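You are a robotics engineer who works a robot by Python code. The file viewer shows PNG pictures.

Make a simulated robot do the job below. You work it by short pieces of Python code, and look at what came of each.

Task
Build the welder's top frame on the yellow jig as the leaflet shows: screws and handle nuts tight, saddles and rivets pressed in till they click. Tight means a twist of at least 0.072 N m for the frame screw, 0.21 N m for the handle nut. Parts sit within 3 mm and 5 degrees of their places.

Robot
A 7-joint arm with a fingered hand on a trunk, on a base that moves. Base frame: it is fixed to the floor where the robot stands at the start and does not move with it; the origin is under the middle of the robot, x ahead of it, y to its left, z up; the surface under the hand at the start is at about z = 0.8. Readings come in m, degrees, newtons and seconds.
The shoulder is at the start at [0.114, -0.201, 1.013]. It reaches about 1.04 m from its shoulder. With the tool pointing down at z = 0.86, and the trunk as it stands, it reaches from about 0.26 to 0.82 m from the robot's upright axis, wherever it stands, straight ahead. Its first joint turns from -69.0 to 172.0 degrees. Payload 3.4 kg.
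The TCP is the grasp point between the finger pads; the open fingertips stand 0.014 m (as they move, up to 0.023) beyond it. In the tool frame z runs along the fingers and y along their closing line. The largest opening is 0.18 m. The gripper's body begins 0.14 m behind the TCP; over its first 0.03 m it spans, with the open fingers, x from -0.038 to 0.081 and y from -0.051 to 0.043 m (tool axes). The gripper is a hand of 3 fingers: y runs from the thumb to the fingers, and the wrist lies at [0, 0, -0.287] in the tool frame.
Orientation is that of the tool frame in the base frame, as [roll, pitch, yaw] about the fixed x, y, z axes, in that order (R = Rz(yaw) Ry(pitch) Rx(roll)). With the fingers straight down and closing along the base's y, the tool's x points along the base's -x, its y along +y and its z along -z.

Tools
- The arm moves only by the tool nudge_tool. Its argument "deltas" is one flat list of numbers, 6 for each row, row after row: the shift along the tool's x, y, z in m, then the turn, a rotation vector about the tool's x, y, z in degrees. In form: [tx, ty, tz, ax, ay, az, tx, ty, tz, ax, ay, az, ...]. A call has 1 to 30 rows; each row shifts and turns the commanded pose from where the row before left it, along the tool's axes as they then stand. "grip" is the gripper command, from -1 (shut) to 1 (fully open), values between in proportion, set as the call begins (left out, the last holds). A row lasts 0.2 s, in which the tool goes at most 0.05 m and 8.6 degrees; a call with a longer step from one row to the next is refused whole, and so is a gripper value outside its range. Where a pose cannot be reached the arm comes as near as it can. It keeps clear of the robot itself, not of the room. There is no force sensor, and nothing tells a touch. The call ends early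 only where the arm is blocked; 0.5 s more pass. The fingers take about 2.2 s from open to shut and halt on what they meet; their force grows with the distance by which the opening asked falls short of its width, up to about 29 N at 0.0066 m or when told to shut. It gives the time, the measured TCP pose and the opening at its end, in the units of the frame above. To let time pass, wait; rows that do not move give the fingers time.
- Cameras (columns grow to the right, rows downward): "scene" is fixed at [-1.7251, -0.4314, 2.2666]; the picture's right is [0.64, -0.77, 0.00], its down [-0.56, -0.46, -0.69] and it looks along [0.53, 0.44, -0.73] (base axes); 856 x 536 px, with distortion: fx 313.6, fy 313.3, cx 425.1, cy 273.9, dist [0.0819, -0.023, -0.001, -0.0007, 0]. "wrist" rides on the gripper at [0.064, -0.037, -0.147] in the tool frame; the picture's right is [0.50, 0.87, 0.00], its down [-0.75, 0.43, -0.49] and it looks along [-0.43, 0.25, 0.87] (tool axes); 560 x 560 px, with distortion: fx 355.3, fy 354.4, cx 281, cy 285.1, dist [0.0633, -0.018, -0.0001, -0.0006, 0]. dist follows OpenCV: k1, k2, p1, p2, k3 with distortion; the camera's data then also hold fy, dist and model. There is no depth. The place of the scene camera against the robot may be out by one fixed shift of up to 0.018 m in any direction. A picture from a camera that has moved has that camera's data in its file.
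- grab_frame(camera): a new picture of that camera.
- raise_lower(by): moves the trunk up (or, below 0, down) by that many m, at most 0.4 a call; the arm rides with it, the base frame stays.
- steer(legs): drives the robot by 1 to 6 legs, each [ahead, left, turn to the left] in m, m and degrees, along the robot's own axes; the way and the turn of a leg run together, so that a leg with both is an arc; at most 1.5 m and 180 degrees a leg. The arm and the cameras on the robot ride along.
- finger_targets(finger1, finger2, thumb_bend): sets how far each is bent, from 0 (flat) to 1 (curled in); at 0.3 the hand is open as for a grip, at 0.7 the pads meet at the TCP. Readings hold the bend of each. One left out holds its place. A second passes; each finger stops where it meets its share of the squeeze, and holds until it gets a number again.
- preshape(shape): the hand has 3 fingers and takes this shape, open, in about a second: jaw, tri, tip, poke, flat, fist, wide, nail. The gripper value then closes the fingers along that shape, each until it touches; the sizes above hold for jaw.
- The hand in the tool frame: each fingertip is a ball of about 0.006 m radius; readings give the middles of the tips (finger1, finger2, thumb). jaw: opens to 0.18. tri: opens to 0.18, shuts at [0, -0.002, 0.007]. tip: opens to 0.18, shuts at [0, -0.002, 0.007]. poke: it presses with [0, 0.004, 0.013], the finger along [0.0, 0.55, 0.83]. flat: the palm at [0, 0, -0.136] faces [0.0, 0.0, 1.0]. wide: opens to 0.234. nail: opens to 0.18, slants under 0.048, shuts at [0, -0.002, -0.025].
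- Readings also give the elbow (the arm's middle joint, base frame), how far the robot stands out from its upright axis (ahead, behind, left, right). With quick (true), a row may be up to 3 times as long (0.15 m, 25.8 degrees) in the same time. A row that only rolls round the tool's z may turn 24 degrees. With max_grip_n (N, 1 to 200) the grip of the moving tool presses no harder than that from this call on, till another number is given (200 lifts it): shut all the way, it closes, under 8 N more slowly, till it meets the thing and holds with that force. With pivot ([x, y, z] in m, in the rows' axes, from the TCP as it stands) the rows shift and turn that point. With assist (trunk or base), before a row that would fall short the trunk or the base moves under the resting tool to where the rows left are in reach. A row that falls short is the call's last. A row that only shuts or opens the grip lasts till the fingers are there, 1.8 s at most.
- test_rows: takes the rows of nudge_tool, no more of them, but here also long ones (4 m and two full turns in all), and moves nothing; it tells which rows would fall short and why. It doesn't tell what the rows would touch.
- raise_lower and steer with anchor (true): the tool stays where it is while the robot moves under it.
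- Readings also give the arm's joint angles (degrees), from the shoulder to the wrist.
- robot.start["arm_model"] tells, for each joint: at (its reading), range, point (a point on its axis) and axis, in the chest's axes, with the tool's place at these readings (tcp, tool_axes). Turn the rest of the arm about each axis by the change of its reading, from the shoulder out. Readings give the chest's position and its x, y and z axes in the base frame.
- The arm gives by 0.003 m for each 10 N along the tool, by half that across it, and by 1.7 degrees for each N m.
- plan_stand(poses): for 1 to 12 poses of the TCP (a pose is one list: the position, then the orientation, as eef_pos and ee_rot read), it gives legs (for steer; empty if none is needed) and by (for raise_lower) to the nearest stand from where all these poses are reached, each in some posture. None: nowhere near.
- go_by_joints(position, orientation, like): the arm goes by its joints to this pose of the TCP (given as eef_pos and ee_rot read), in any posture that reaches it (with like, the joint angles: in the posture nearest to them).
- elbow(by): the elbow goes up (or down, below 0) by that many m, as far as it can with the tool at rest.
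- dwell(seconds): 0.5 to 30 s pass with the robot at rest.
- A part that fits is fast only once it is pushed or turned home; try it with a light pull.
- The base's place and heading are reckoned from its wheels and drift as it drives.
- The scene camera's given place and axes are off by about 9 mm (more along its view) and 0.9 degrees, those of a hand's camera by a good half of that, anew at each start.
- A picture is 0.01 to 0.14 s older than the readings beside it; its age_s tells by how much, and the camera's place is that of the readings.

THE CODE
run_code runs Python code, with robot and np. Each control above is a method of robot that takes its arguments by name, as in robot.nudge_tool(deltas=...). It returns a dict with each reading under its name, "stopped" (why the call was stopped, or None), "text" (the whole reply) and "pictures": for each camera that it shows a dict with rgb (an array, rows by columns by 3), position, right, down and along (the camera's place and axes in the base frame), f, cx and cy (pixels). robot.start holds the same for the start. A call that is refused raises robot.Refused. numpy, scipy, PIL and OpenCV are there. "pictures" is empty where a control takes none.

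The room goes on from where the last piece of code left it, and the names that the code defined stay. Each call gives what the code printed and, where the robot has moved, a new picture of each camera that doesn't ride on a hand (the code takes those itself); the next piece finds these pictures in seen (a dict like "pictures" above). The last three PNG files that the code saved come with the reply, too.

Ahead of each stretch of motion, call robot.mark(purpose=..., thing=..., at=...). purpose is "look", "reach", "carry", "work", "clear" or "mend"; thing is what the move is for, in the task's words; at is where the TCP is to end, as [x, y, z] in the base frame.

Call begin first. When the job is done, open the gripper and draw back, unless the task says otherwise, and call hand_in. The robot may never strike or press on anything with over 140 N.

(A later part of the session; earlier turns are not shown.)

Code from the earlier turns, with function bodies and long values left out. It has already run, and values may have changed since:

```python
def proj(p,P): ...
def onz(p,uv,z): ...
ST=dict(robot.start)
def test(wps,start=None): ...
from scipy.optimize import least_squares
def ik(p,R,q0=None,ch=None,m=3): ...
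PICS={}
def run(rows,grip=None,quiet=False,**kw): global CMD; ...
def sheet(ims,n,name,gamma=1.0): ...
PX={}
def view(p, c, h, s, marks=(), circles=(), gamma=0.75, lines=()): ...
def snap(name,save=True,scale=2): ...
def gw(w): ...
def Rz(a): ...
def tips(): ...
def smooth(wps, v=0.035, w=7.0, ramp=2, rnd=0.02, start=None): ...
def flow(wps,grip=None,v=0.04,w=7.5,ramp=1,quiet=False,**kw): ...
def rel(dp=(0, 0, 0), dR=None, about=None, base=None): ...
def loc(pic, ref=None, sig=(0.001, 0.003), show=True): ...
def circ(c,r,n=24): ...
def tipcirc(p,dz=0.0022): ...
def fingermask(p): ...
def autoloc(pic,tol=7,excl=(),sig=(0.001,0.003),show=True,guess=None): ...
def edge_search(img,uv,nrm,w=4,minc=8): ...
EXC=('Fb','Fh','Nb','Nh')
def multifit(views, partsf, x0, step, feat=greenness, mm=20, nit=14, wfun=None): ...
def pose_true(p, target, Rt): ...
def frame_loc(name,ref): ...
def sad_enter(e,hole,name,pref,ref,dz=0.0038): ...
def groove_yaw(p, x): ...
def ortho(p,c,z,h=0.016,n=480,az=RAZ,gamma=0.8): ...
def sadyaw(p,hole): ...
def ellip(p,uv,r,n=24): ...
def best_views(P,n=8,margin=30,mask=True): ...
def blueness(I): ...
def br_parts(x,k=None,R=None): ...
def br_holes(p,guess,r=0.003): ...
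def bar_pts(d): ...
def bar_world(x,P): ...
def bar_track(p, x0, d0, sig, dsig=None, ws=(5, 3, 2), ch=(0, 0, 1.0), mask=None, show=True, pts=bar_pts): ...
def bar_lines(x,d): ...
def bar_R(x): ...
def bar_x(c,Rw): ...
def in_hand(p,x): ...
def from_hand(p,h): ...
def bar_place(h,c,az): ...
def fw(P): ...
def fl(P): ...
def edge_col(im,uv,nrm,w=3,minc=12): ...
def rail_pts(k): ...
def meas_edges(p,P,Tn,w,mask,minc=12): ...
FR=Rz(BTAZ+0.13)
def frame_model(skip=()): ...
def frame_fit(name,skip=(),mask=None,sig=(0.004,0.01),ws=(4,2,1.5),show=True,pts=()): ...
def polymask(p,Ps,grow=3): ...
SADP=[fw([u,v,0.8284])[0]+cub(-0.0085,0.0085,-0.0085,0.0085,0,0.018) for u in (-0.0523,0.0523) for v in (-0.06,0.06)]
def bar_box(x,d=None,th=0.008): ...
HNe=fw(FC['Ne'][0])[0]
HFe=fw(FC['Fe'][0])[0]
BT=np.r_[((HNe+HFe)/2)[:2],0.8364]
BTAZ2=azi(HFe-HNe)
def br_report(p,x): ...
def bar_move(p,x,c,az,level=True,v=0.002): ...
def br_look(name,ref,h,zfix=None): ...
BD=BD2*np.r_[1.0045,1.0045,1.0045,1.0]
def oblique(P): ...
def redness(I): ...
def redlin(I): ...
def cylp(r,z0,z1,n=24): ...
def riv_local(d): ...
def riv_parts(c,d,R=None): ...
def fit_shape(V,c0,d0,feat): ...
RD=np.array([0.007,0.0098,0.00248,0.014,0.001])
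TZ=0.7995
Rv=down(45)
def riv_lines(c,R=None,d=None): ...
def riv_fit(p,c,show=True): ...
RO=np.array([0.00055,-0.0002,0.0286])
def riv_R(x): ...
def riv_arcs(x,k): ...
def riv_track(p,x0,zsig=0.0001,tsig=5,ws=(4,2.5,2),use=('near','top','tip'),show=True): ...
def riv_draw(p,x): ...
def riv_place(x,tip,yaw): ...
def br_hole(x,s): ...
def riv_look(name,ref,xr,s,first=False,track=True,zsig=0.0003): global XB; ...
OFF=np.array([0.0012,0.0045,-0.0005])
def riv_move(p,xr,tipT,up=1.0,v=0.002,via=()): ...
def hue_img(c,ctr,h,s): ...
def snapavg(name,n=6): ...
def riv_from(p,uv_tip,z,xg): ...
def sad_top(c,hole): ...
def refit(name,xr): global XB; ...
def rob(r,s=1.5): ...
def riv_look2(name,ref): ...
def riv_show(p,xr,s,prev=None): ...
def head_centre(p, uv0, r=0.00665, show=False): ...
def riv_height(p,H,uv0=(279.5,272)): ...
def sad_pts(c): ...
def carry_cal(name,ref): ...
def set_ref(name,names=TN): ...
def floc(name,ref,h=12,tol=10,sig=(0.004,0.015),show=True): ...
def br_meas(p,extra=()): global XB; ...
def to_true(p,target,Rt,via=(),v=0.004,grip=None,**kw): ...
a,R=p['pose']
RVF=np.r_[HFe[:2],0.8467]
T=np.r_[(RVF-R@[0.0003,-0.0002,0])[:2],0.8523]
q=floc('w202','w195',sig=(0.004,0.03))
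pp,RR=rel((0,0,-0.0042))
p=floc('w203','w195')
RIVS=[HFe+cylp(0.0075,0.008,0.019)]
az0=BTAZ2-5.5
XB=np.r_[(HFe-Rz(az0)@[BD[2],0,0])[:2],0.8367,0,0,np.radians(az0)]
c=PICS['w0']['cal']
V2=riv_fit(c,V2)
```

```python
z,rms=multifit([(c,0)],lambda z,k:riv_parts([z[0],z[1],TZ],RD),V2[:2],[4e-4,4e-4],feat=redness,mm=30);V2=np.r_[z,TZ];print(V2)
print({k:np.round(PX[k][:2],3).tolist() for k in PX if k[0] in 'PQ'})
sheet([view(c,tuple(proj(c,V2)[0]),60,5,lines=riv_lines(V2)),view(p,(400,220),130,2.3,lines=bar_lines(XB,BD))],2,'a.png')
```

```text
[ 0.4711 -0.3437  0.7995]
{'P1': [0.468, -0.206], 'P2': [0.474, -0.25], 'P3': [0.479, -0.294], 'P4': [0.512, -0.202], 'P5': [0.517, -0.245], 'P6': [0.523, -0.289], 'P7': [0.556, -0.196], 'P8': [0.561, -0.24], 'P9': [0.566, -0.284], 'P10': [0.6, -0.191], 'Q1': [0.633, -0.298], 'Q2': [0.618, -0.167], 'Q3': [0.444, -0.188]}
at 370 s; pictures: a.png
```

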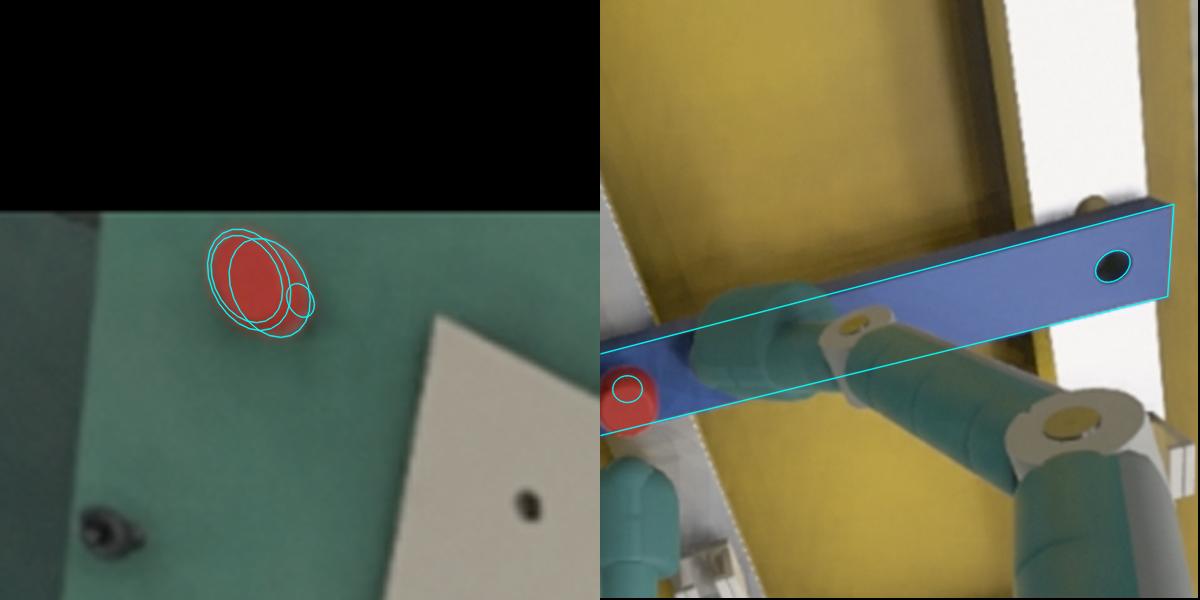

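```python
Gv=V2-Rv@RO;robot.mark(purpose='reach',thing='rivet',at=[float(v) for v in Gv])
p0,R0=rel((0,0,0.022));d0=p0-OFF;OFF=np.array([0.0003,0.001,-0.0005])
wps=[(d0+OFF,R0,0.018),(np.array([0.548,0.10,0.902]),Rv,0.048),(np.array([0.552,0.0,0.908]),Rv,0.048),(Gv+[0.015,0.06,0.062],Rv,0.048),(Gv+[0,0.004,0.04],Rv,0.04),(Gv+[0,0,0.026],Rv,0.016)]
r=test([(w[0]-OFF,w[1]) for w in wps]+[(Gv-OFF,Rv)])
if 'every row is in reach' in r['text']:
    flow(wps,v=0.048,w=8,ramp=1)
    p=snap('w204',False);p=autoloc('w204',tol=10,excl=EXC,sig=(0.004,0.008))
    view(p,(280,280),280,2,lines=riv_lines(V2),circles=tipcirc(p)).save('b.png')
```

```text
would fall short: row 5, 6, 7 (row 5: joint 1, 6 at its end (1 is at the shoulder); short by 0.098 m and 0.0 degrees; another posture of the arm reaches the last pose; with assist the robot looks for a place from which the rows are in reach)
fingertips at the last pose, as now bent (base frame): [[0.449, -0.348, 0.822], [0.475, -0.324, 0.822], [0.484, -0.356, 0.822]]
at 370 s; pictures: scene
```

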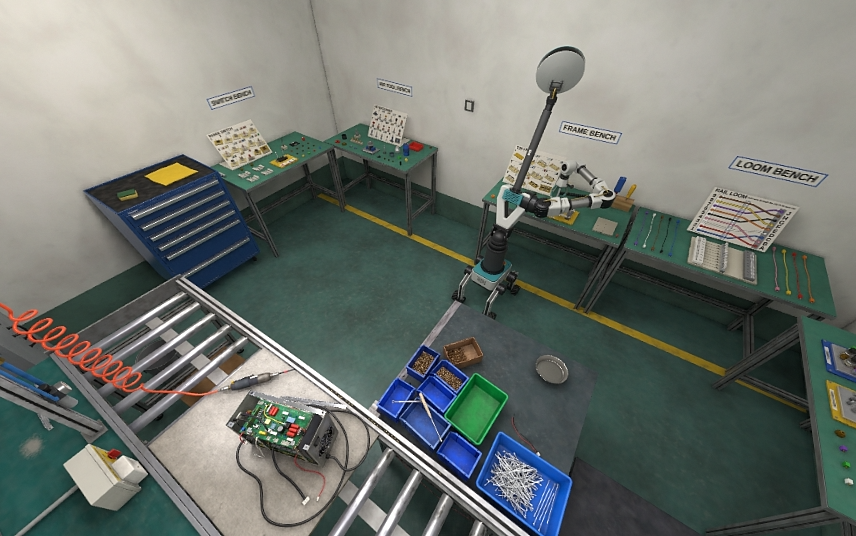

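```python
print([(j['at'],j['range']) for j in robot.start['arm_model']['joints']] if 'joints' in robot.start['arm_model'] else robot.start['arm_model'])
print(ST['joints'] if 'joints' in ST else [k for k in ST])
def test2(wps,**kw):
    rows=smooth(wps,kw.get('v',0.048),8,1)
    if len(rows)>30: rows=smooth(wps,0.09,12,0)
    r=robot.test_rows(deltas=[float(x) for x in rows.ravel()]);print(len(rows),r['text'].split('\n')[0]);return r
test2(wps+[(Gv,Rv,0.03)])
```

```text
{'at': [144.51, 40.48, -86.27, 91.11, -60.1, 115.18, 148.31], 'range': [[-66.0, 170.0], [-23.0, 147.0], [-147.0, 147.0], [2.0, 144.0], [-164.0, 164.0], [-115.0, 115.0], [-172.0, 172.0]], 'point': [[0.0149, -0.122, -0.0001], [0.0148, -0.1969, 0.0002], [0.0653, -0.2717, 0.0722], [0.1936, -0.4216, 0.2584], [0.2434, -0.3541, 0.3415], [0.2656, -0.1325, 0.4562], [0.2835, -0.1329, 0.4041]], 'axis': [[-0.0013, -1.0, 0.0038], [0.817, -0.0032, -0.5766], [0.4378, -0.6474, 0.6239], [-0.8397, -0.0464, 0.5411], [0.3128, 0.7731, 0.5518], [-0.8034, 0.5252, -0.2805], [0.3254, -0.0072, -0.9455]], 'slides': [False, False, False, False, False, False, False], 'tcp': [0.3591, -0.1345, 0.1846], 'tool_axes': [[-0.9456, 0.0, -0.3255], [0.0023, 1.0, -0.0068], [0.3254, -0.0072, -0.9455]]}
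['stopped', 'text', 'time', 'eef_pos', 'ee_rot', 'gripper_width', 'shape', 'bend', 'fingertips', 'joint angles', 'elbow', 'trunk travel left (down, up)', 'robot x, y, heading', 'stands out', 'chest position', 'chest axes', 'pictures', 'arm_model', "joints allow a turn about the tool's z of"]
15 would fall short: row 10, 11, 12 (row 10: joint 1, 6 at its end (1 is at the shoulder); short by 0.044 m and 0.0 degrees; another posture of the arm reaches the last pose; with assist the robot looks for a place from which the rows are in reach)
at 370 s; pictures: scene
```

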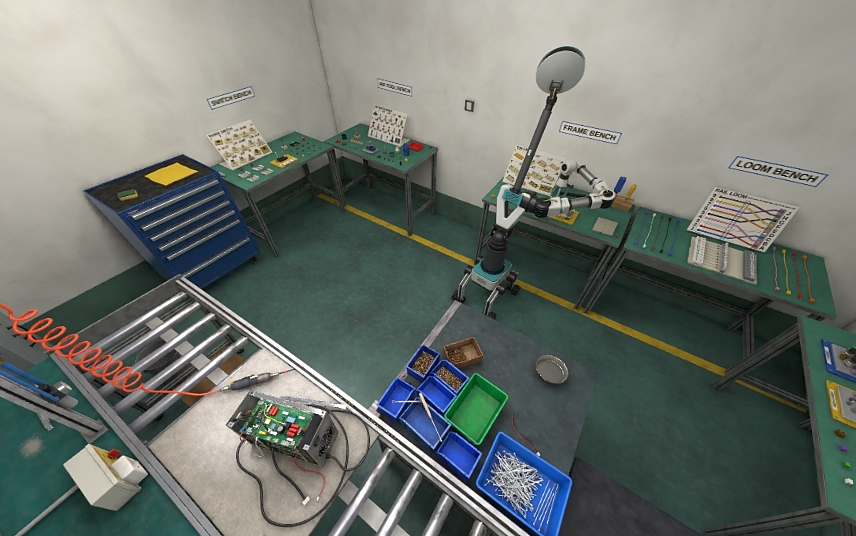

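```python
def qpath(wps,q=None):
    q=np.array(ST['joint angles']) if q is None else q
    for w in wps:
        q,e=ik(w[0]-OFF,w[1],q,m=1);print(np.round(w[0],3),np.round(q),round(e,1))
for zt,tl in ((0.862,0),(0.85,0)):
    w2=[(d0+OFF,R0,0.018),(np.array([0.552,0.10,0.89]),Rv,0.048),(np.array([0.565,0.0,0.885]),Rv,0.048),(np.array([0.555,-0.09,zt+0.005]),Rv,0.048),(np.r_[Gv[:2]+[0.012,0.04],zt],Rv,0.048),(Gv+[0,0,0.02],Rv,0.025)]
    test2(w2+[(Gv,Rv,0.03)]);qpath(w2)
```

```text
15 every row is in reach
[0.535 0.146 0.876] [127.  55. -88. 114. -73. 101. 106.] 0.0
[0.552 0.1   0.89 ] [128.  60. -88. 110. -74. 104.  98.] 0.0
[0.565 0.    0.885] [128.  70. -89. 105. -78. 107.  82.] 0.0
[ 0.555 -0.09   0.867] [128.  80. -89. 101. -83. 108.  68.] 0.0
[ 0.483 -0.303  0.862] [129.  96. -86.  84. -95. 114.  32.] 0.0
[ 0.471 -0.343  0.848] [128.  97. -86.  79. -97. 112.  25.] 0.0
15 every row is in reach
[0.535 0.146 0.876] [127.  55. -88. 114. -73. 101. 106.] 0.0
[0.552 0.1   0.89 ] [128.  60. -88. 110. -74. 104.  98.] 0.0
[0.565 0.    0.885] [128.  70. -89. 105. -78. 107.  82.] 0.0
[ 0.555 -0.09   0.855] [127.  80. -90. 102. -83. 107.  68.] 0.0
[ 0.483 -0.303  0.85 ] [128.  96. -86.  85. -94. 112.  32.] 0.0
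[ 0.471 -0.343  0.848] [128.  97. -86.  79. -97. 112.  25.] 0.0
at 370 s; pictures: scene
```

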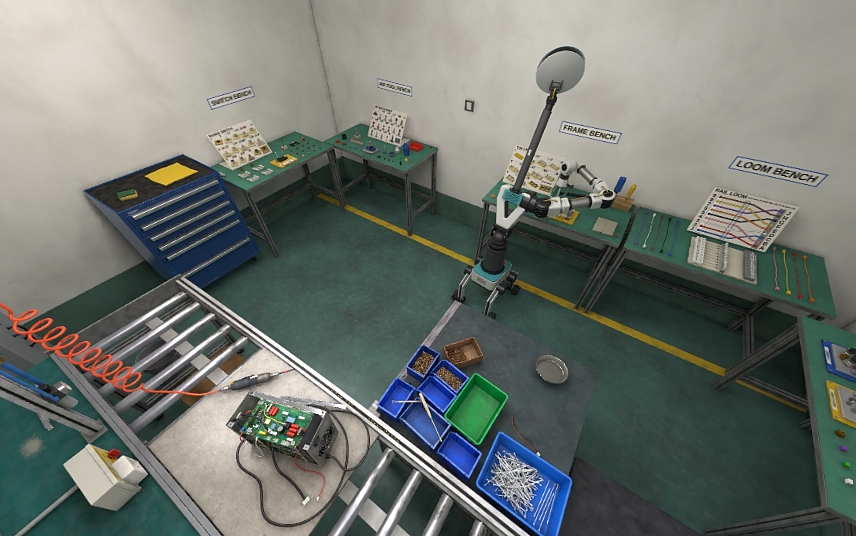

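```python
zt=0.856
w2=[(d0+OFF,R0,0.018),(np.array([0.552,0.10,0.89]),Rv,0.048),(np.array([0.567,0.0,0.885]),Rv,0.048),(np.array([0.555,-0.09,zt+0.005]),Rv,0.048),(np.r_[Gv[:2]+[0.012,0.04],zt],Rv,0.048),(Gv+[0,0,0.021],Rv,0.025)]
flow(w2,v=0.048,w=8,ramp=1)
p=snap('w204',False);p=autoloc('w204',tol=10,excl=EXC,sig=(0.004,0.008))
view(p,(280,280),280,2,lines=riv_lines(V2),circles=tipcirc(p)).save('b.png')
```

```text
t 373.5 pos [0.4712, -0.3424, 0.8498] rot [179.9, 0.0, -135.1] w 0.0266 q [120.9, 97.7, -78.8, 80.9, -95.8, 112.2, 26.9] stop None
   meas-cmd mm [0.2 1.8 0.2] deg [ 0.07  0.07 -0.1 ]
w204 pose [ 0.4698 -0.3416  0.8488] yaw 44.90 tilt [ 0.08 -0.18] | meas-cmd [-1.2  2.6 -0.8] [-0.18 -0.08 -0.11]
  loc w204 9 feat, med 0.32 corr [ 0.49  1.82  0.74  0.12  0.17 -0.04] true-cmd [-0.7  4.4 -0. ] [('P1', 1.3)]
    ['C4', 'P1', 'P2', 'P5', 'P6', 'P7', 'P8', 'P9', 'P10']
at 373 s; pictures: scene, b.png
```

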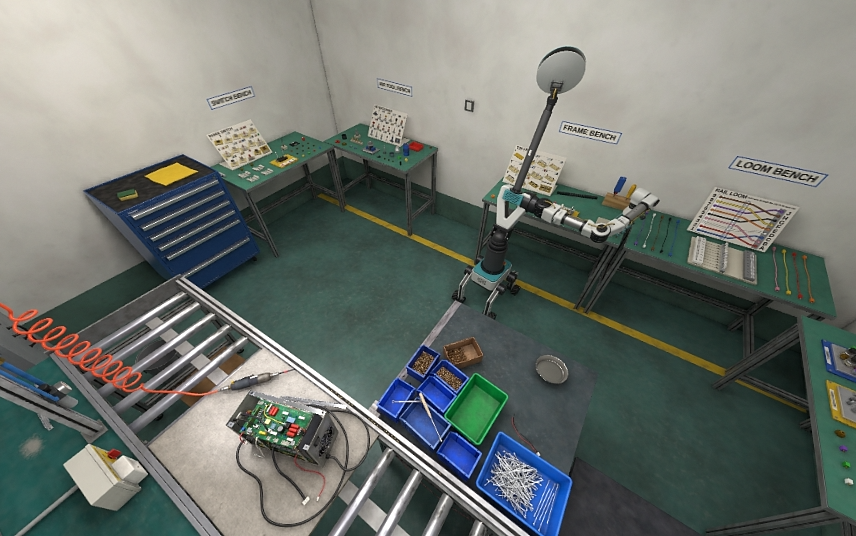

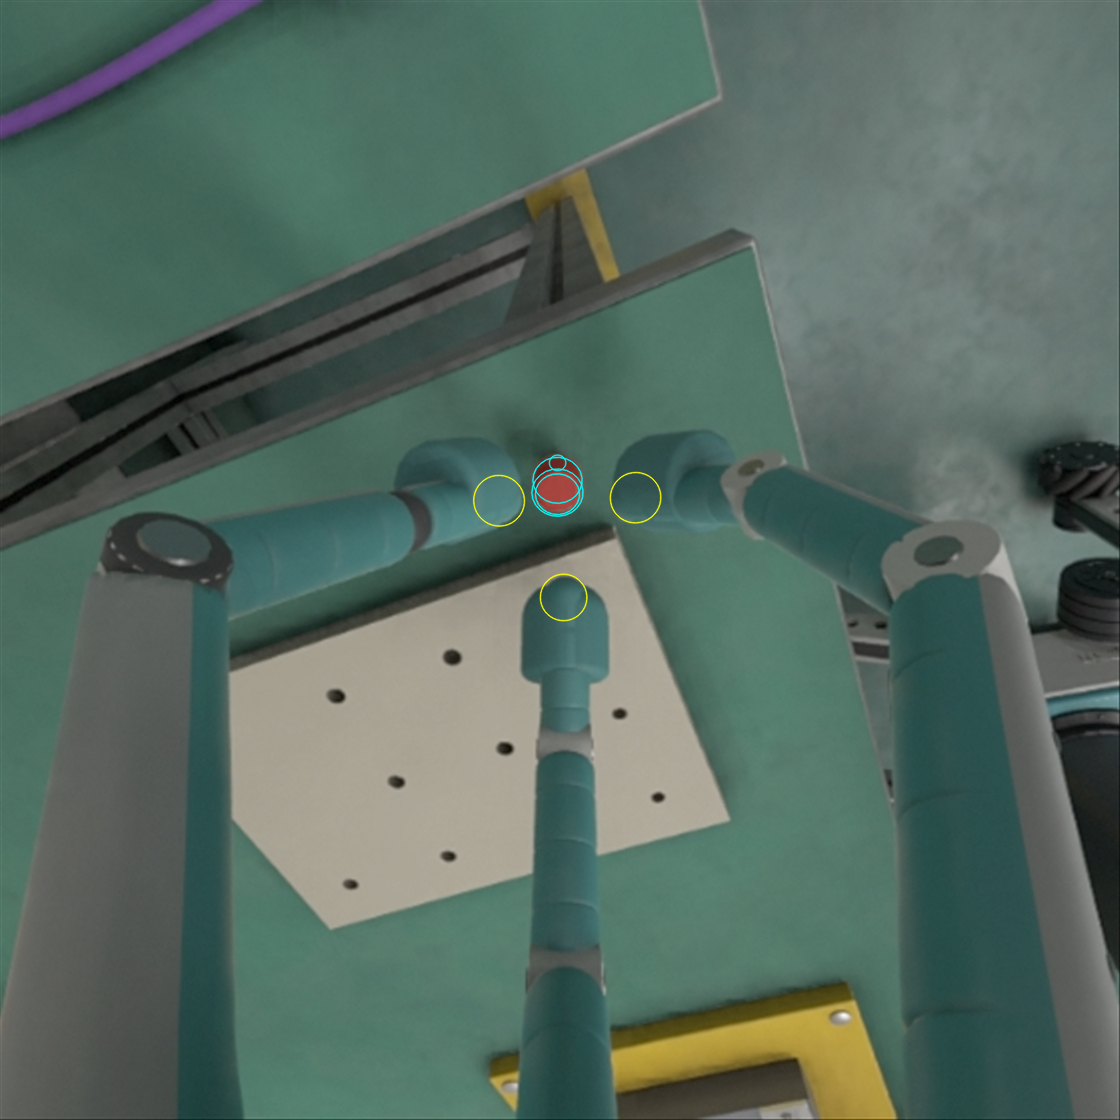

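```python
V2=riv_fit(p,V2);a,R=p['pose']
pp,RR=pose_true(p,V2-R@(RO-[0,0,0.0004]),R);flow([(pp+[0,0,0.008],RR,0.010),(pp,RR,0.004)],ramp=0,quiet=True);tips()
p=snap('w205',False);p=loc('w205','w204',(0.003,0.006));V2=riv_fit(p,V2);print(RO*1000)
sheet([view(p,(281,255),45,7,lines=riv_lines(V2),circles=tipcirc(p)),view(p,(281,255),45,7)],2,'a.png')
```

```text
rivet [ 0.4709 -0.3444  0.7995] in tool [ 2.8  -3.78 50.06] rms 0.48
   tips [[16.9, 10.2, 7.2], [-16.8, 9.3, 6.7], [-0.2, -18.7, 6.0]] bend [0.64, 0.64, 0.64] w 0.0266
w205 pose [ 0.4705 -0.3458  0.828 ] yaw 44.91 tilt [ 0.07 -0.14] | meas-cmd [-1.4  2.5  0.2] [-0.14 -0.07 -0.09]
  loc w205 9 feat, med 0.10 corr [ 0.58  1.5   0.32  0.04  0.2  -0.06] true-cmd [-0.8  4.   0.5] []
  rivet [ 0.4708 -0.3444  0.7995] in tool [ 0.19  0.15 28.78] rms 0.50
[ 0.55 -0.2  28.6 ]
at 375 s; pictures: scene, a.png
```

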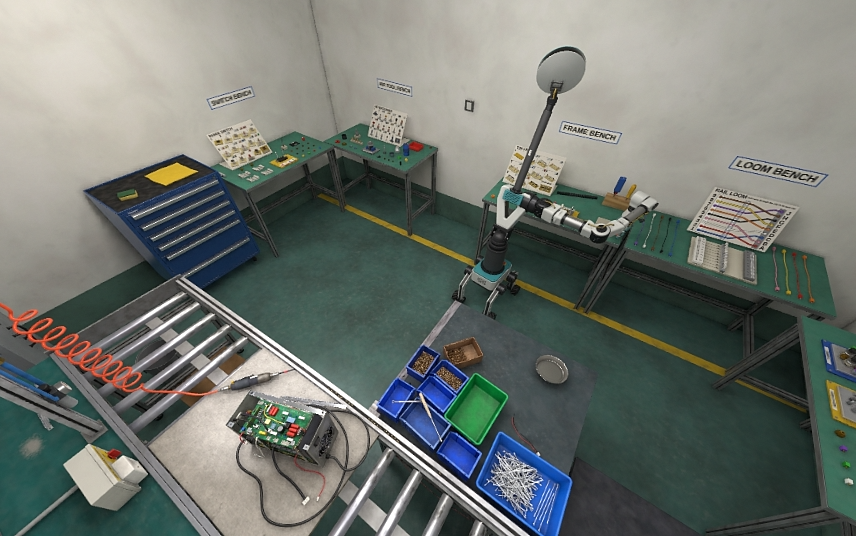

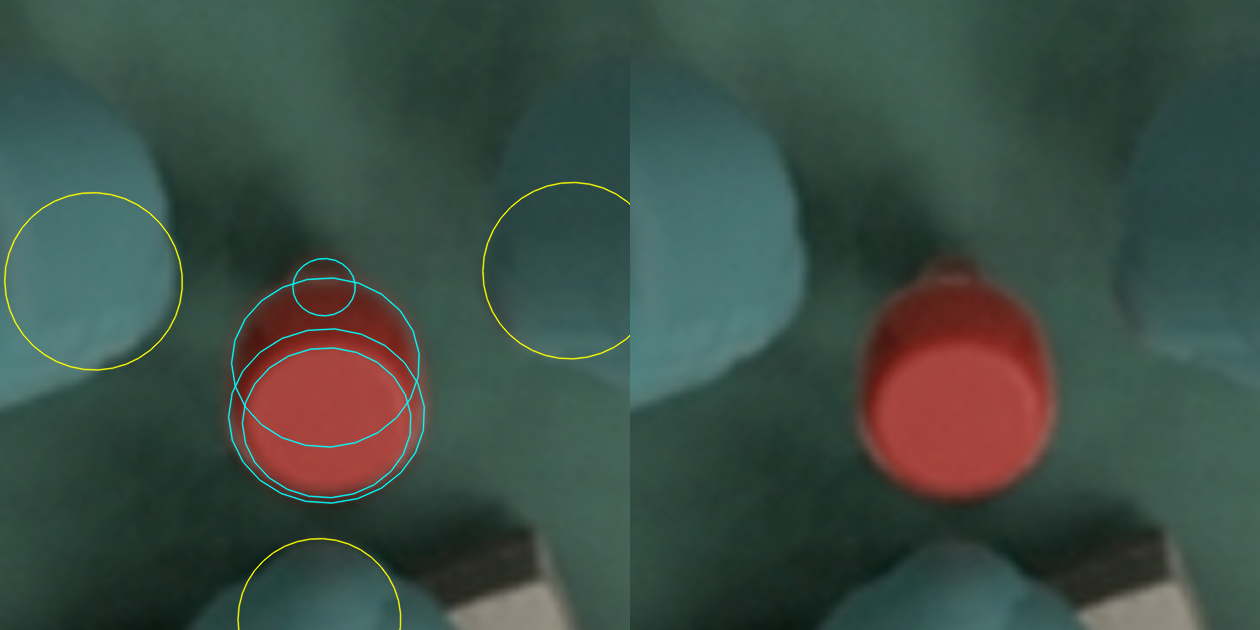

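```python
a,R=p['pose'];x0=np.r_[R.T@(V2-a),0,0];riv_track(p,x0)
run(np.zeros((1,6)),grip=-1,max_grip_n=3.5,quiet=True);tips()
p=snap('w206',False);p=loc('w206','w204',(0.003,0.006));x0[2]=(p['pose'][1].T@(V2-p['pose'][0]))[2];xb_=riv_track(p,x0)
robot.mark(purpose='carry',thing='rivet',at=[0.431,0.149,0.868])
pp,RR=rel((0,0,0.016));flow([(pp,RR,0.008)],ramp=0,quiet=True);tips()
q=snap('w207',False);q=loc('w207','w204',(0.003,0.006));xr=riv_track(q,xb_)
sheet([view(c_,(281,266),24,12,lines=riv_draw(c_,x_),gamma=0.6) for c_,x_ in ((p,xb_),(q,xr))]+[view(q,(281,266),24,12,gamma=0.6)],3,'a.png')
```

```text
rivet tip in tool [ 0.43 -0.01 28.78] tilt [ 0.2 -0.4] top [0.6  0.08 4.98] {'near': (25, 0.24), 'top': (11, 0.19), 'tip': (9, 0.18)}
   tips [[10.5, 5.7, 6.9], [-11.1, 6.5, 7.6], [-0.2, -10.3, 6.1]] bend [0.68, 0.67, 0.68] w 0.0106
w206 pose [ 0.4715 -0.3466  0.8288] yaw 44.95 tilt [-0.08 -0.14] | meas-cmd [-0.4  1.7  1.1] [-0.14  0.08 -0.05]
  loc w206 9 feat, med 0.09 corr [-0.61  2.25  0.14  0.02  0.05 -0.08] true-cmd [-1.   3.9  1.2] []
  rivet tip in tool [-0.44  0.76 29.45] tilt [ 2.5 -0.6] top [-0.19  1.79  5.67] {'near': (25, 0.06), 'top': (11, 0.12), 'tip': (9, 0.06)}
   tips [[10.5, 5.7, 6.9], [-11.0, 7.3, 8.4], [-0.2, -10.3, 6.1]] bend [0.68, 0.67, 0.68] w 0.0093
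w207 pose [ 0.4703 -0.3459  0.844 ] yaw 44.92 tilt [ 0.02 -0.14] | meas-cmd [-1.6  2.4  0.3] [-0.14 -0.02 -0.08]
  loc w207 9 feat, med 0.08 corr [ 1.    1.3   0.08  0.07  0.12 -0.08] true-cmd [-0.6  3.7  0.4] []
  rivet tip in tool [-0.03  0.69 29.45] tilt [2.4 0. ] top [-0.04  1.68  5.67] {'near': (25, 0.21), 'top': (11, 0.17), 'tip': (9, 0.1)}
at 378 s; pictures: scene, a.png
```

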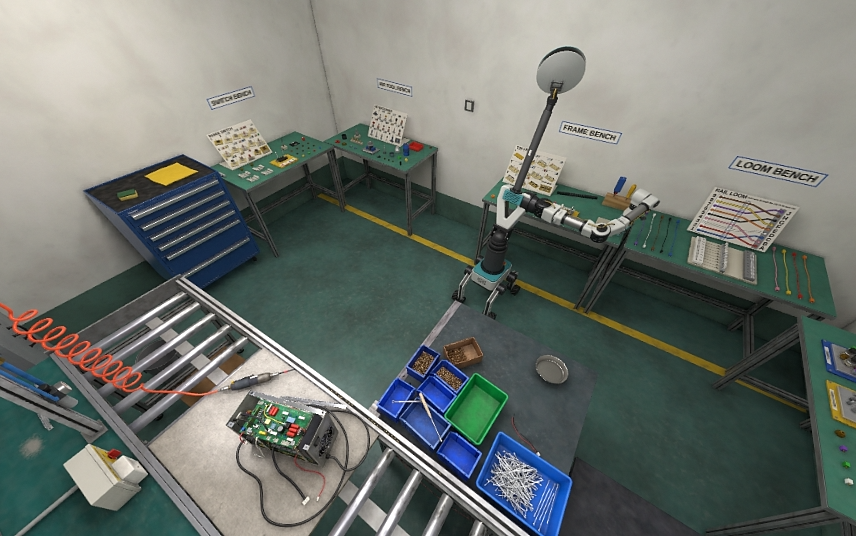

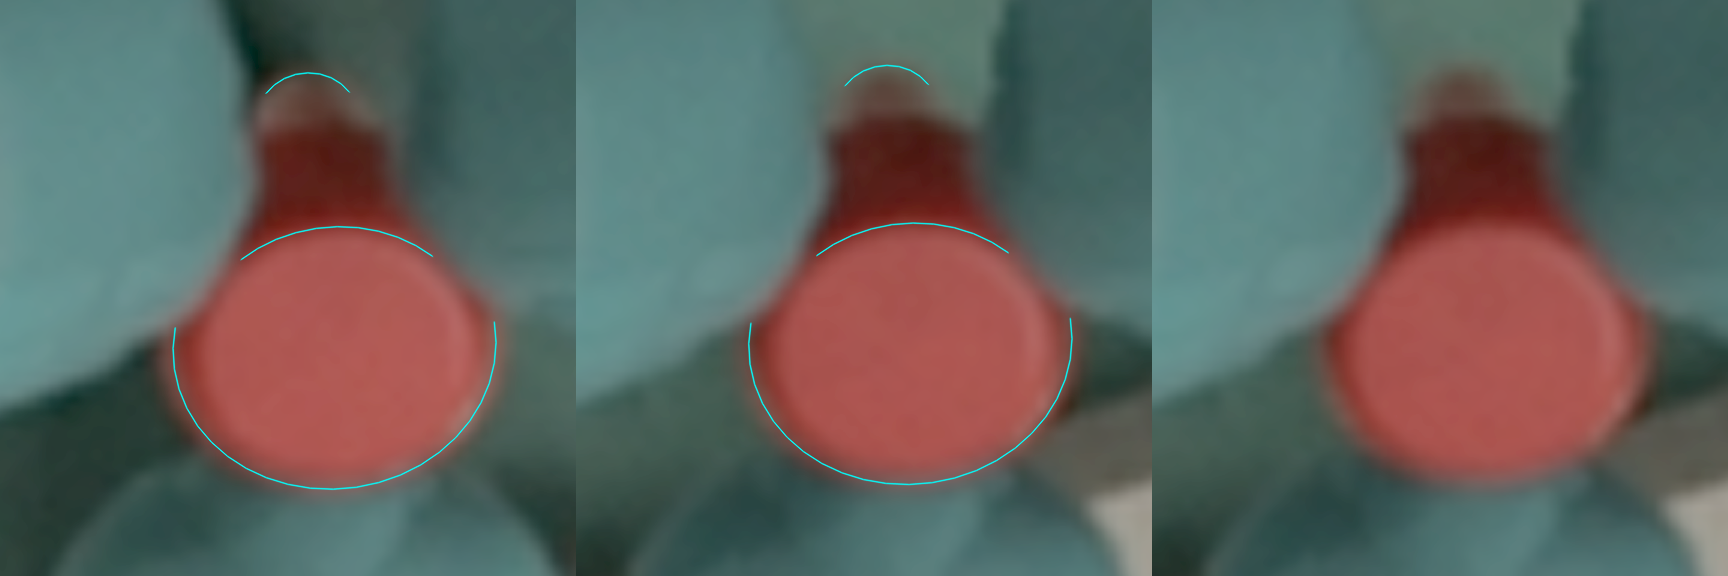

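```python
xr[2]=0.0293
T,Rh=riv_place(xr,np.r_[br_hole(XB,-1)[:2],0.8367+0.003],45);OFF=np.array([0.0008,0.0048,-0.0005])
wps=[(np.array([0.472,-0.29,0.853]),Rh,0.04),(np.array([0.46,-0.12,0.860]),Rh,0.048),(np.array([0.432,-0.03,0.882]),Rh,0.048),(np.array([0.428,0.06,0.893]),Rh,0.048),(T+[0,-0.015,0.022],Rh,0.048),(T+[0,0,0.011],Rh,0.02),(T,Rh,0.007)]
r=test2(wps);qpath(wps)
if 'every row is in reach' in r['text']:
    flow(wps,v=0.048,w=8,ramp=1);tips()
    p=snap('w208',False);p=autoloc('w208',tol=10,excl=EXC,sig=(0.004,0.008))
    p=frame_fit('w208',skip=('Ne','Fe'),mask=fingermask(p)|polymask(p,SADP+[bar_box(XB)]+RIVS,4),ws=(6,3));p=refit('w208',xr)
    xr2=riv_track(p,xr);riv_show(p,xr2,-1,'w207');view(p,(280,280),280,2,lines=bar_lines(XB,BD)+[P for k,P,T_ in frame_model(('Fe',))]).save('b.png')
```

```text
14 every row is in reach
[ 0.472 -0.29   0.853] [119.  96. -79.  85. -92. 113.  33.] 0.0
[ 0.46 -0.12  0.86] [120.  94. -79. 111. -80. 112.  64.] 0.0
[ 0.432 -0.03   0.882] [122.  88. -77. 122. -72. 113.  83.] 0.0
[0.428 0.06  0.893] [124.  76. -77. 128. -67. 109. 102.] 0.0
[0.432 0.132 0.891] [125.  63. -78. 129. -65. 104. 115.] 0.0
[0.432 0.147 0.88 ] [124.  61. -79. 129. -66. 102. 117.] 0.0
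[0.432 0.147 0.869] [123.  61. -80. 130. -68. 102. 117.] 0.0
t 381.1 pos [0.433, 0.1426, 0.8699] rot [177.7, 0.1, -135.2] w 0.0092 q [123.2, 60.5, -79.5, 130.9, -67.4, 101.4, 118.7] stop None
   meas-cmd mm [1.7 0.3 0.5] deg [-0.01 -0.13 -0.2 ]
   tips [[10.5, 5.7, 6.9], [-9.9, 6.3, 6.8], [-0.2, -10.3, 6.1]] bend [0.68, 0.67, 0.68] w 0.0092
w208 pose [0.4324 0.1446 0.87  ] yaw 44.97 tilt [-1.47  1.46] | meas-cmd [1.2 2.3 0.5] [-0.24 -0.22 -0.03]
  loc w208 9 feat, med 0.71 corr [-1.21  3.72 -1.46  0.12 -0.42 -0.3 ] true-cmd [-0.1  6.  -0.9] [('LHN', 1.2)]
    ['LHF', 'LHN', 'C1', 'C2', 'sp1', 'sp2', 'nut1', 'sLN', 'sLF']
  frame w208 [-0.3   3.36 -0.28  0.06 -0.04 -0.09] true-cmd [0.9 5.6 0.3] No:46/0.23 Ni:36/0.16 Fi:46/0.12 Fo:24/0.25 LHF:20/0.24 LHN:17/0.28 Rb:7/0.16 Lb:8/0.44 Lo:8/0.13
  frame w208 [-0.24  3.01 -0.43  0.2  -0.05 -0.03] true-cmd [0.9 5.3 0.1] No:43/0.28 Ni:36/0.23 Fi:41/0.17 Fo:25/0.29 LHF:20/0.22 LHN:17/0.26 Rb:7/0.10 Lb:8/0.46 Lo:8/0.12
   saddle res [[-0.37, -0.11]]
  brace holes - rail holes: near [ 1.19 10.04  8.2 ] far [0.81 1.42 8.2 ] hand [-50.63   9.59 869.55]
  rivet tip in tool [-0.18  0.18 29.3 ] tilt [ 2.6 -0. ] top [-0.16  1.27  5.53] {'near': (25, 0.33), 'top': (11, 0.2), 'tip': (9, 0.11)}
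  tip - brace hole (u,v,z) [-0.09  0.66  3.67] tip - rail hole [ 1.1  10.7  11.87] lean [-0.4  0.2]
at 381 s; pictures: scene, a.png, b.png
```

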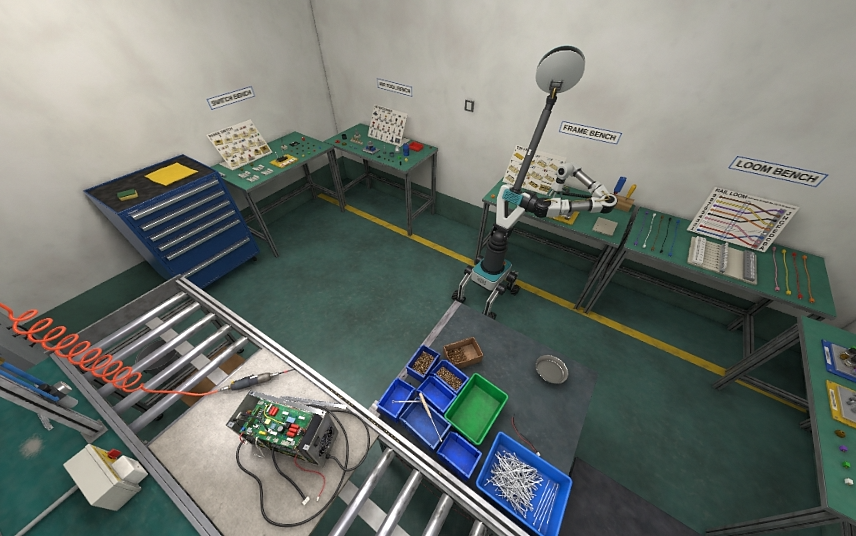

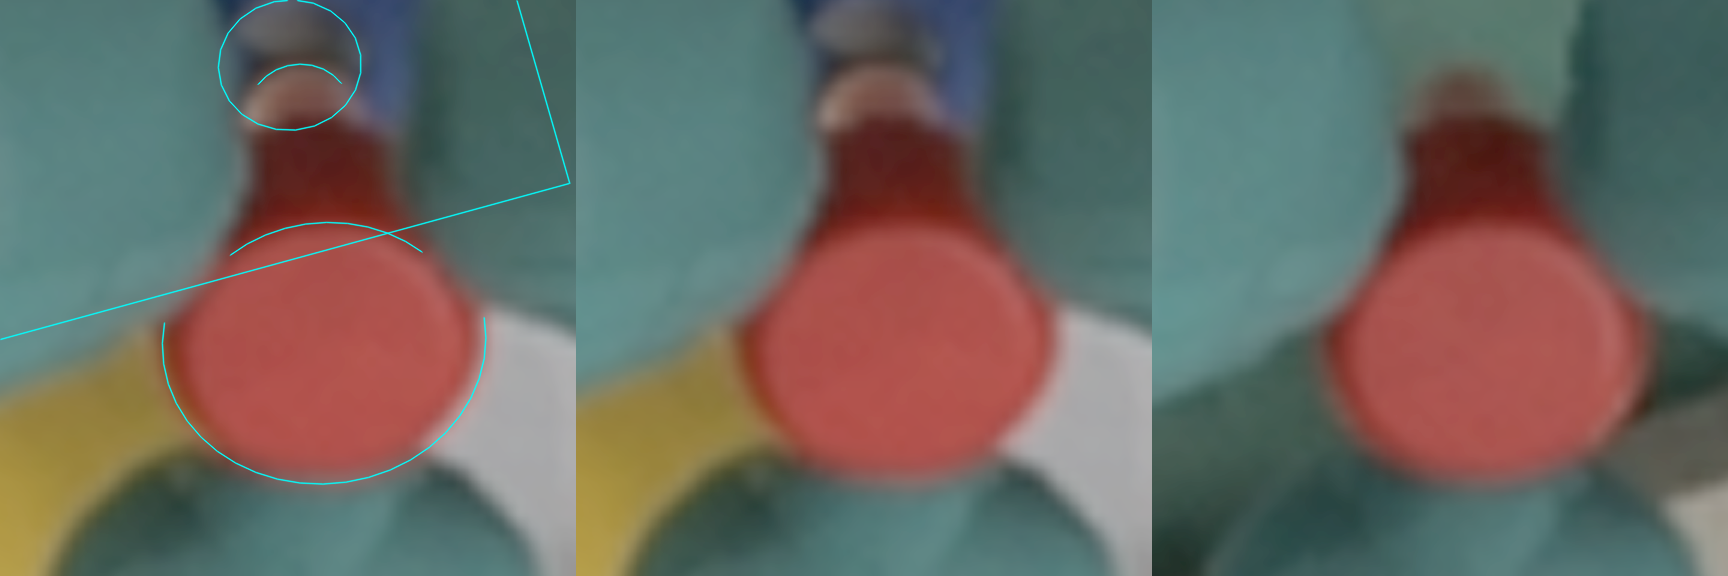

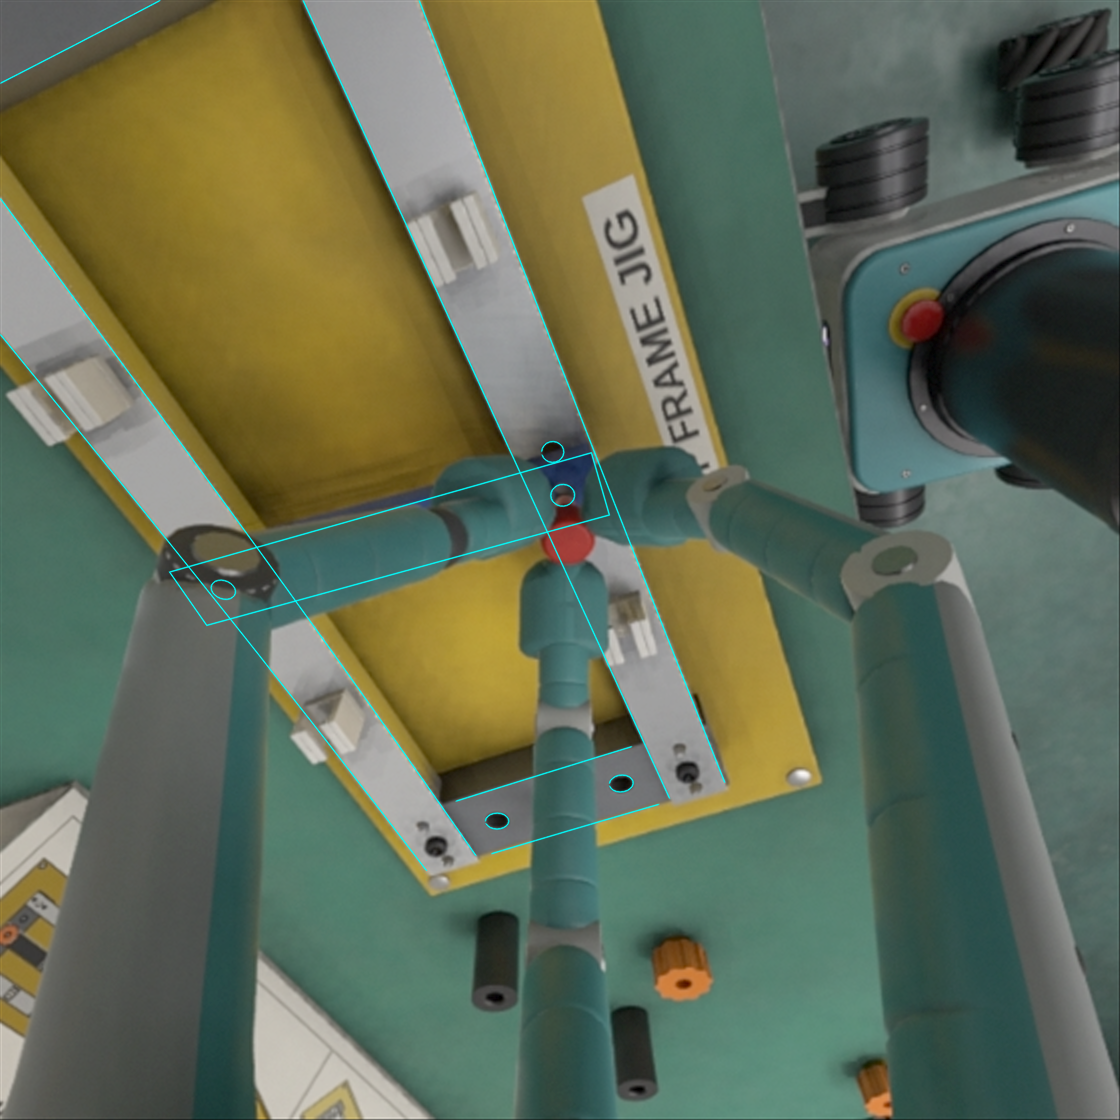

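```python
def arc_fit(p,C,r,angs,g,w=2.0,rfree=False,minc=5):
    # fit a level circle's centre from arcs; angles are picture angles (0 = right, 90 = up); g rises outward
    a,R=p['pose'];ex=onz(p,proj(p,C)[0]+[1,0],C[2])[0]-C;ex/=np.linalg.norm(ex);ey=np.cross([0,0,1.],ex)
    if proj(p,C+ey*1e-3)[0,1]>proj(p,C)[0,1]: ey=-ey
    t=np.radians(angs);E=np.outer(np.cos(t),ex)+np.outer(np.sin(t),ey);C=np.array(C,float)
    for ww in (w+1,w,w):
        u=proj(p,C+r*E);n=proj(p,C+(r+1e-4)*E)-u;n/=np.linalg.norm(n,axis=1)[:,None];e,ok=edge_search(-g,u,n,ww,minc)
        z=least_squares(lambda z:((proj(p,C+[z[0],z[1],0]+r*E)-e)*n).sum(1)[ok]/0.25,[0,0],x_scale=1e-3,loss='cauchy').x;C=C+[z[0],z[1],0]
    return C,e[ok]
im=p['rgb'].astype(float)
Cb,eb=arc_fit(p,np.r_[(HNe+FR@[0.0006,0.0103,0])[:2],0.8367],0.00335,np.linspace(0,150,14),im[...,2]-im[...,0])
Cr,er=arc_fit(p,HNe,0.00315,np.linspace(10,190,14),im.mean(2))
print(np.round((Cb-HNe)@FR*1000,2),len(eb),np.round((Cr-HNe)@FR*1000,2),len(er))
sheet([view(p,(280,243),28,12,gamma=0.6,lines=[circ(Cb,0.00335),circ(Cr,0.00315)]+riv_draw(p,xr2),marks=np.vstack([onz(p,eb,0.83),onz(p,er,0.83)])),view(p,(280,243),28,12,gamma=0.6)],2,'a.png')
```

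```text
[ 1.  10.   8.3] 14 [ 0.1  -0.01  0.  ] 13
at 381 s; pictures: a.png
```

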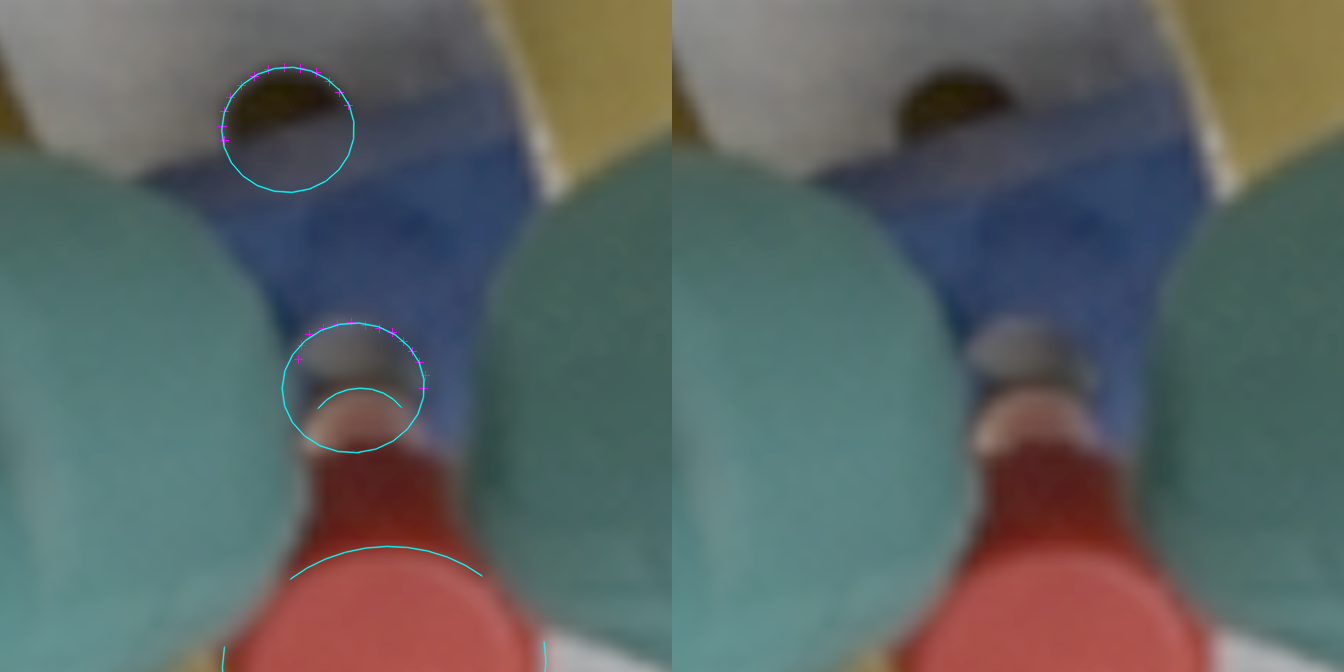

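```python
set_ref('w208');xr=xr2.copy()
def riv2(name,track=True,show=True):
    global xr,Cb
    p=snap(name,False);p=floc(name,'w208');im=p['rgb'].astype(float)
    if track:
        xr=riv_track(p,xr);Cb,eb=arc_fit(p,Cb,0.00335,np.linspace(20,140,12),im[...,2]-im[...,0])
    else: riv_track(p,xr,use=('near','top'),tsig=0.001)
    a,R=p['pose'];tip=a+R@xr[:3];print('  tip - brace hole',np.round((tip-Cb)@FR*1000,2),'tip - rail hole',np.round((tip-HNe)@FR*1000,2),'brace hole',np.round((Cb-HNe)@FR*1000,2),'lean',np.round(np.degrees((R@riv_R(xr)[:,2])@FR)[:2],1));tips()
    sheet([view(p,(281,253),34,9,gamma=0.6,lines=[circ(Cb,0.00335),circ(HNe,0.00315)]+riv_draw(p,xr)),view(p,(281,253),34,9,gamma=0.6)],2,'a.png');return p
riv_move(p,xr,Cb+[0,0,0.0008],up=0,v=0.0015);p=riv2('w209')
```

```text
ref w208 ['tNf', 'tFf', 'tNd', 'tFd', 'sLF', 'sLN', 'LHF', 'LHN']
w209 pose [0.4316 0.1447 0.8688] yaw 45.01 tilt [-1.31  1.59] | meas-cmd [0.4 3.1 2.1] [-0.11 -0.38  0.  ]
  floc w209 {'tNf': 0.17, 'tFf': 0.08, 'tNd': 0.4, 'tFd': 0.12, 'sLF': 0.07, 'sLN': 0.19, 'LHF': 0.07, 'LHN': 0.13} corr [ 0.18  1.56 -1.51  0.15  0.14 -0.05] true-cmd [0.5 4.7 0.6] hand [-51.18   8.32 867.27]
  rivet tip in tool [ 0.47 -0.35 29.3 ] tilt [3.9 1.6] top [-0.22  1.27  5.57] {'near': (25, 0.22), 'top': (11, 0.01), 'tip': (9, -0.02)}
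  tip - brace hole [-0.41 -1.09  1.28] tip - rail hole [0.36 8.66 9.58] brace hole [0.78 9.75 8.3 ] lean [0.1 2.2]
   tips [[10.5, 5.7, 6.9], [-9.9, 6.3, 6.8], [-0.2, -10.3, 6.1]] bend [0.68, 0.67, 0.68] w 0.0092
at 382 s; pictures: scene, a.png
```

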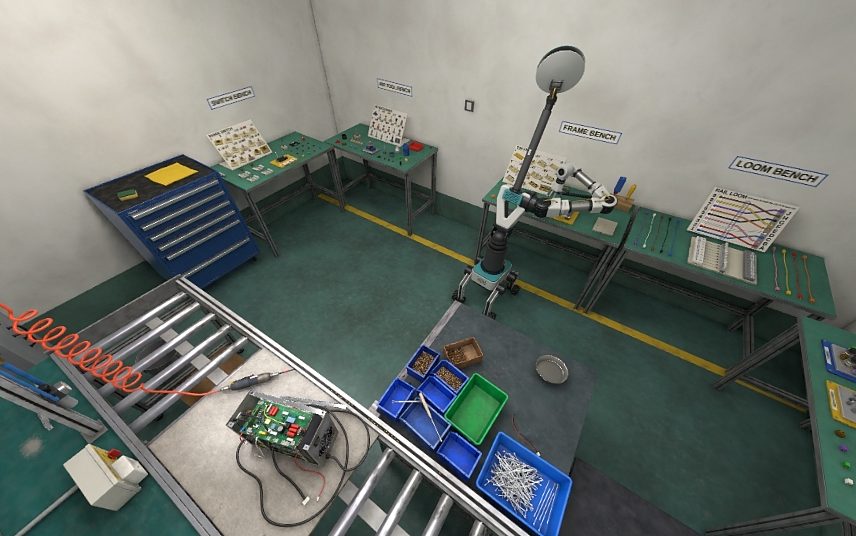

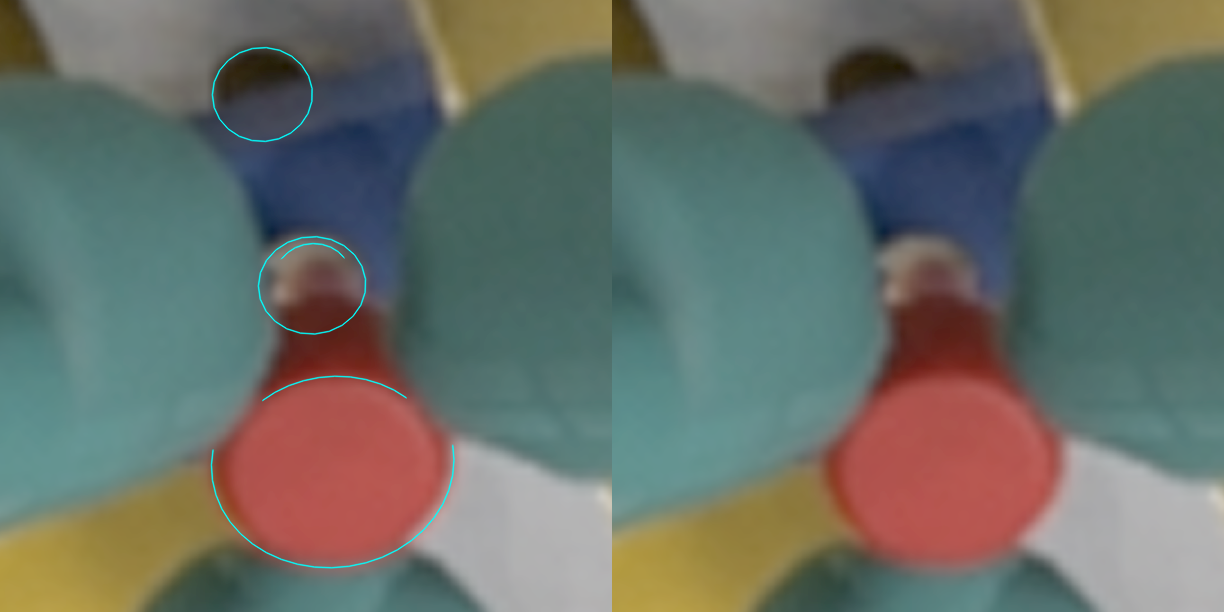

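```python
xr=xr2.copy();Cb=np.r_[(HNe+FR@[0.0009,0.0099,0])[:2],0.8367];a,R=p['pose'];e=(a+R@xr[:3]-Cb);print(np.round(e@FR*1000,2))
d=-np.r_[e[:2],0];p1,RR=rel(d+[0,0,-0.0002]);p2,_=rel(d+[0,0,-0.003]);flow([(p1,RR,0.001),(p2,RR,0.001)],ramp=0,quiet=True);p=riv2('w210',track=False)
```

```text
[-0.35 -0.43  1.3 ]
w210 pose [0.4317 0.1447 0.8638] yaw 44.96 tilt [-1.24  1.49] | meas-cmd [0.2 2.7 0.1] [-0.22 -0.45 -0.05]
  floc w210 {'tNf': 0.41, 'tFf': 0.17, 'tNd': 0.28, 'tFd': 0.25, 'sLF': 0.05, 'sLN': 0.16, 'LHF': 0.1, 'LHN': 0.1} corr [ 0.24  2.02 -0.17  0.29  0.19  0.01] true-cmd [ 0.4  4.7 -0.1] hand [-50.95   8.79 863.6 ]
  rivet tip in tool [-0.49 -0.55 29.3 ] tilt [ 2.6 -0. ] top [-0.47  0.53  5.53] {'near': (17, 0.25), 'top': (9, 0.18)}
  tip - brace hole [-0.12  0.06 -2.37] tip - rail hole [0.78 9.96 5.93] brace hole [0.9 9.9 8.3] lean [-0.4  0.1]
   tips [[9.0, 4.4, 7.3], [-8.2, 5.1, 6.0], [-0.2, -8.4, 7.0]] bend [0.69, 0.69, 0.69] w 0.0079
at 383 s; pictures: scene, a.png
```

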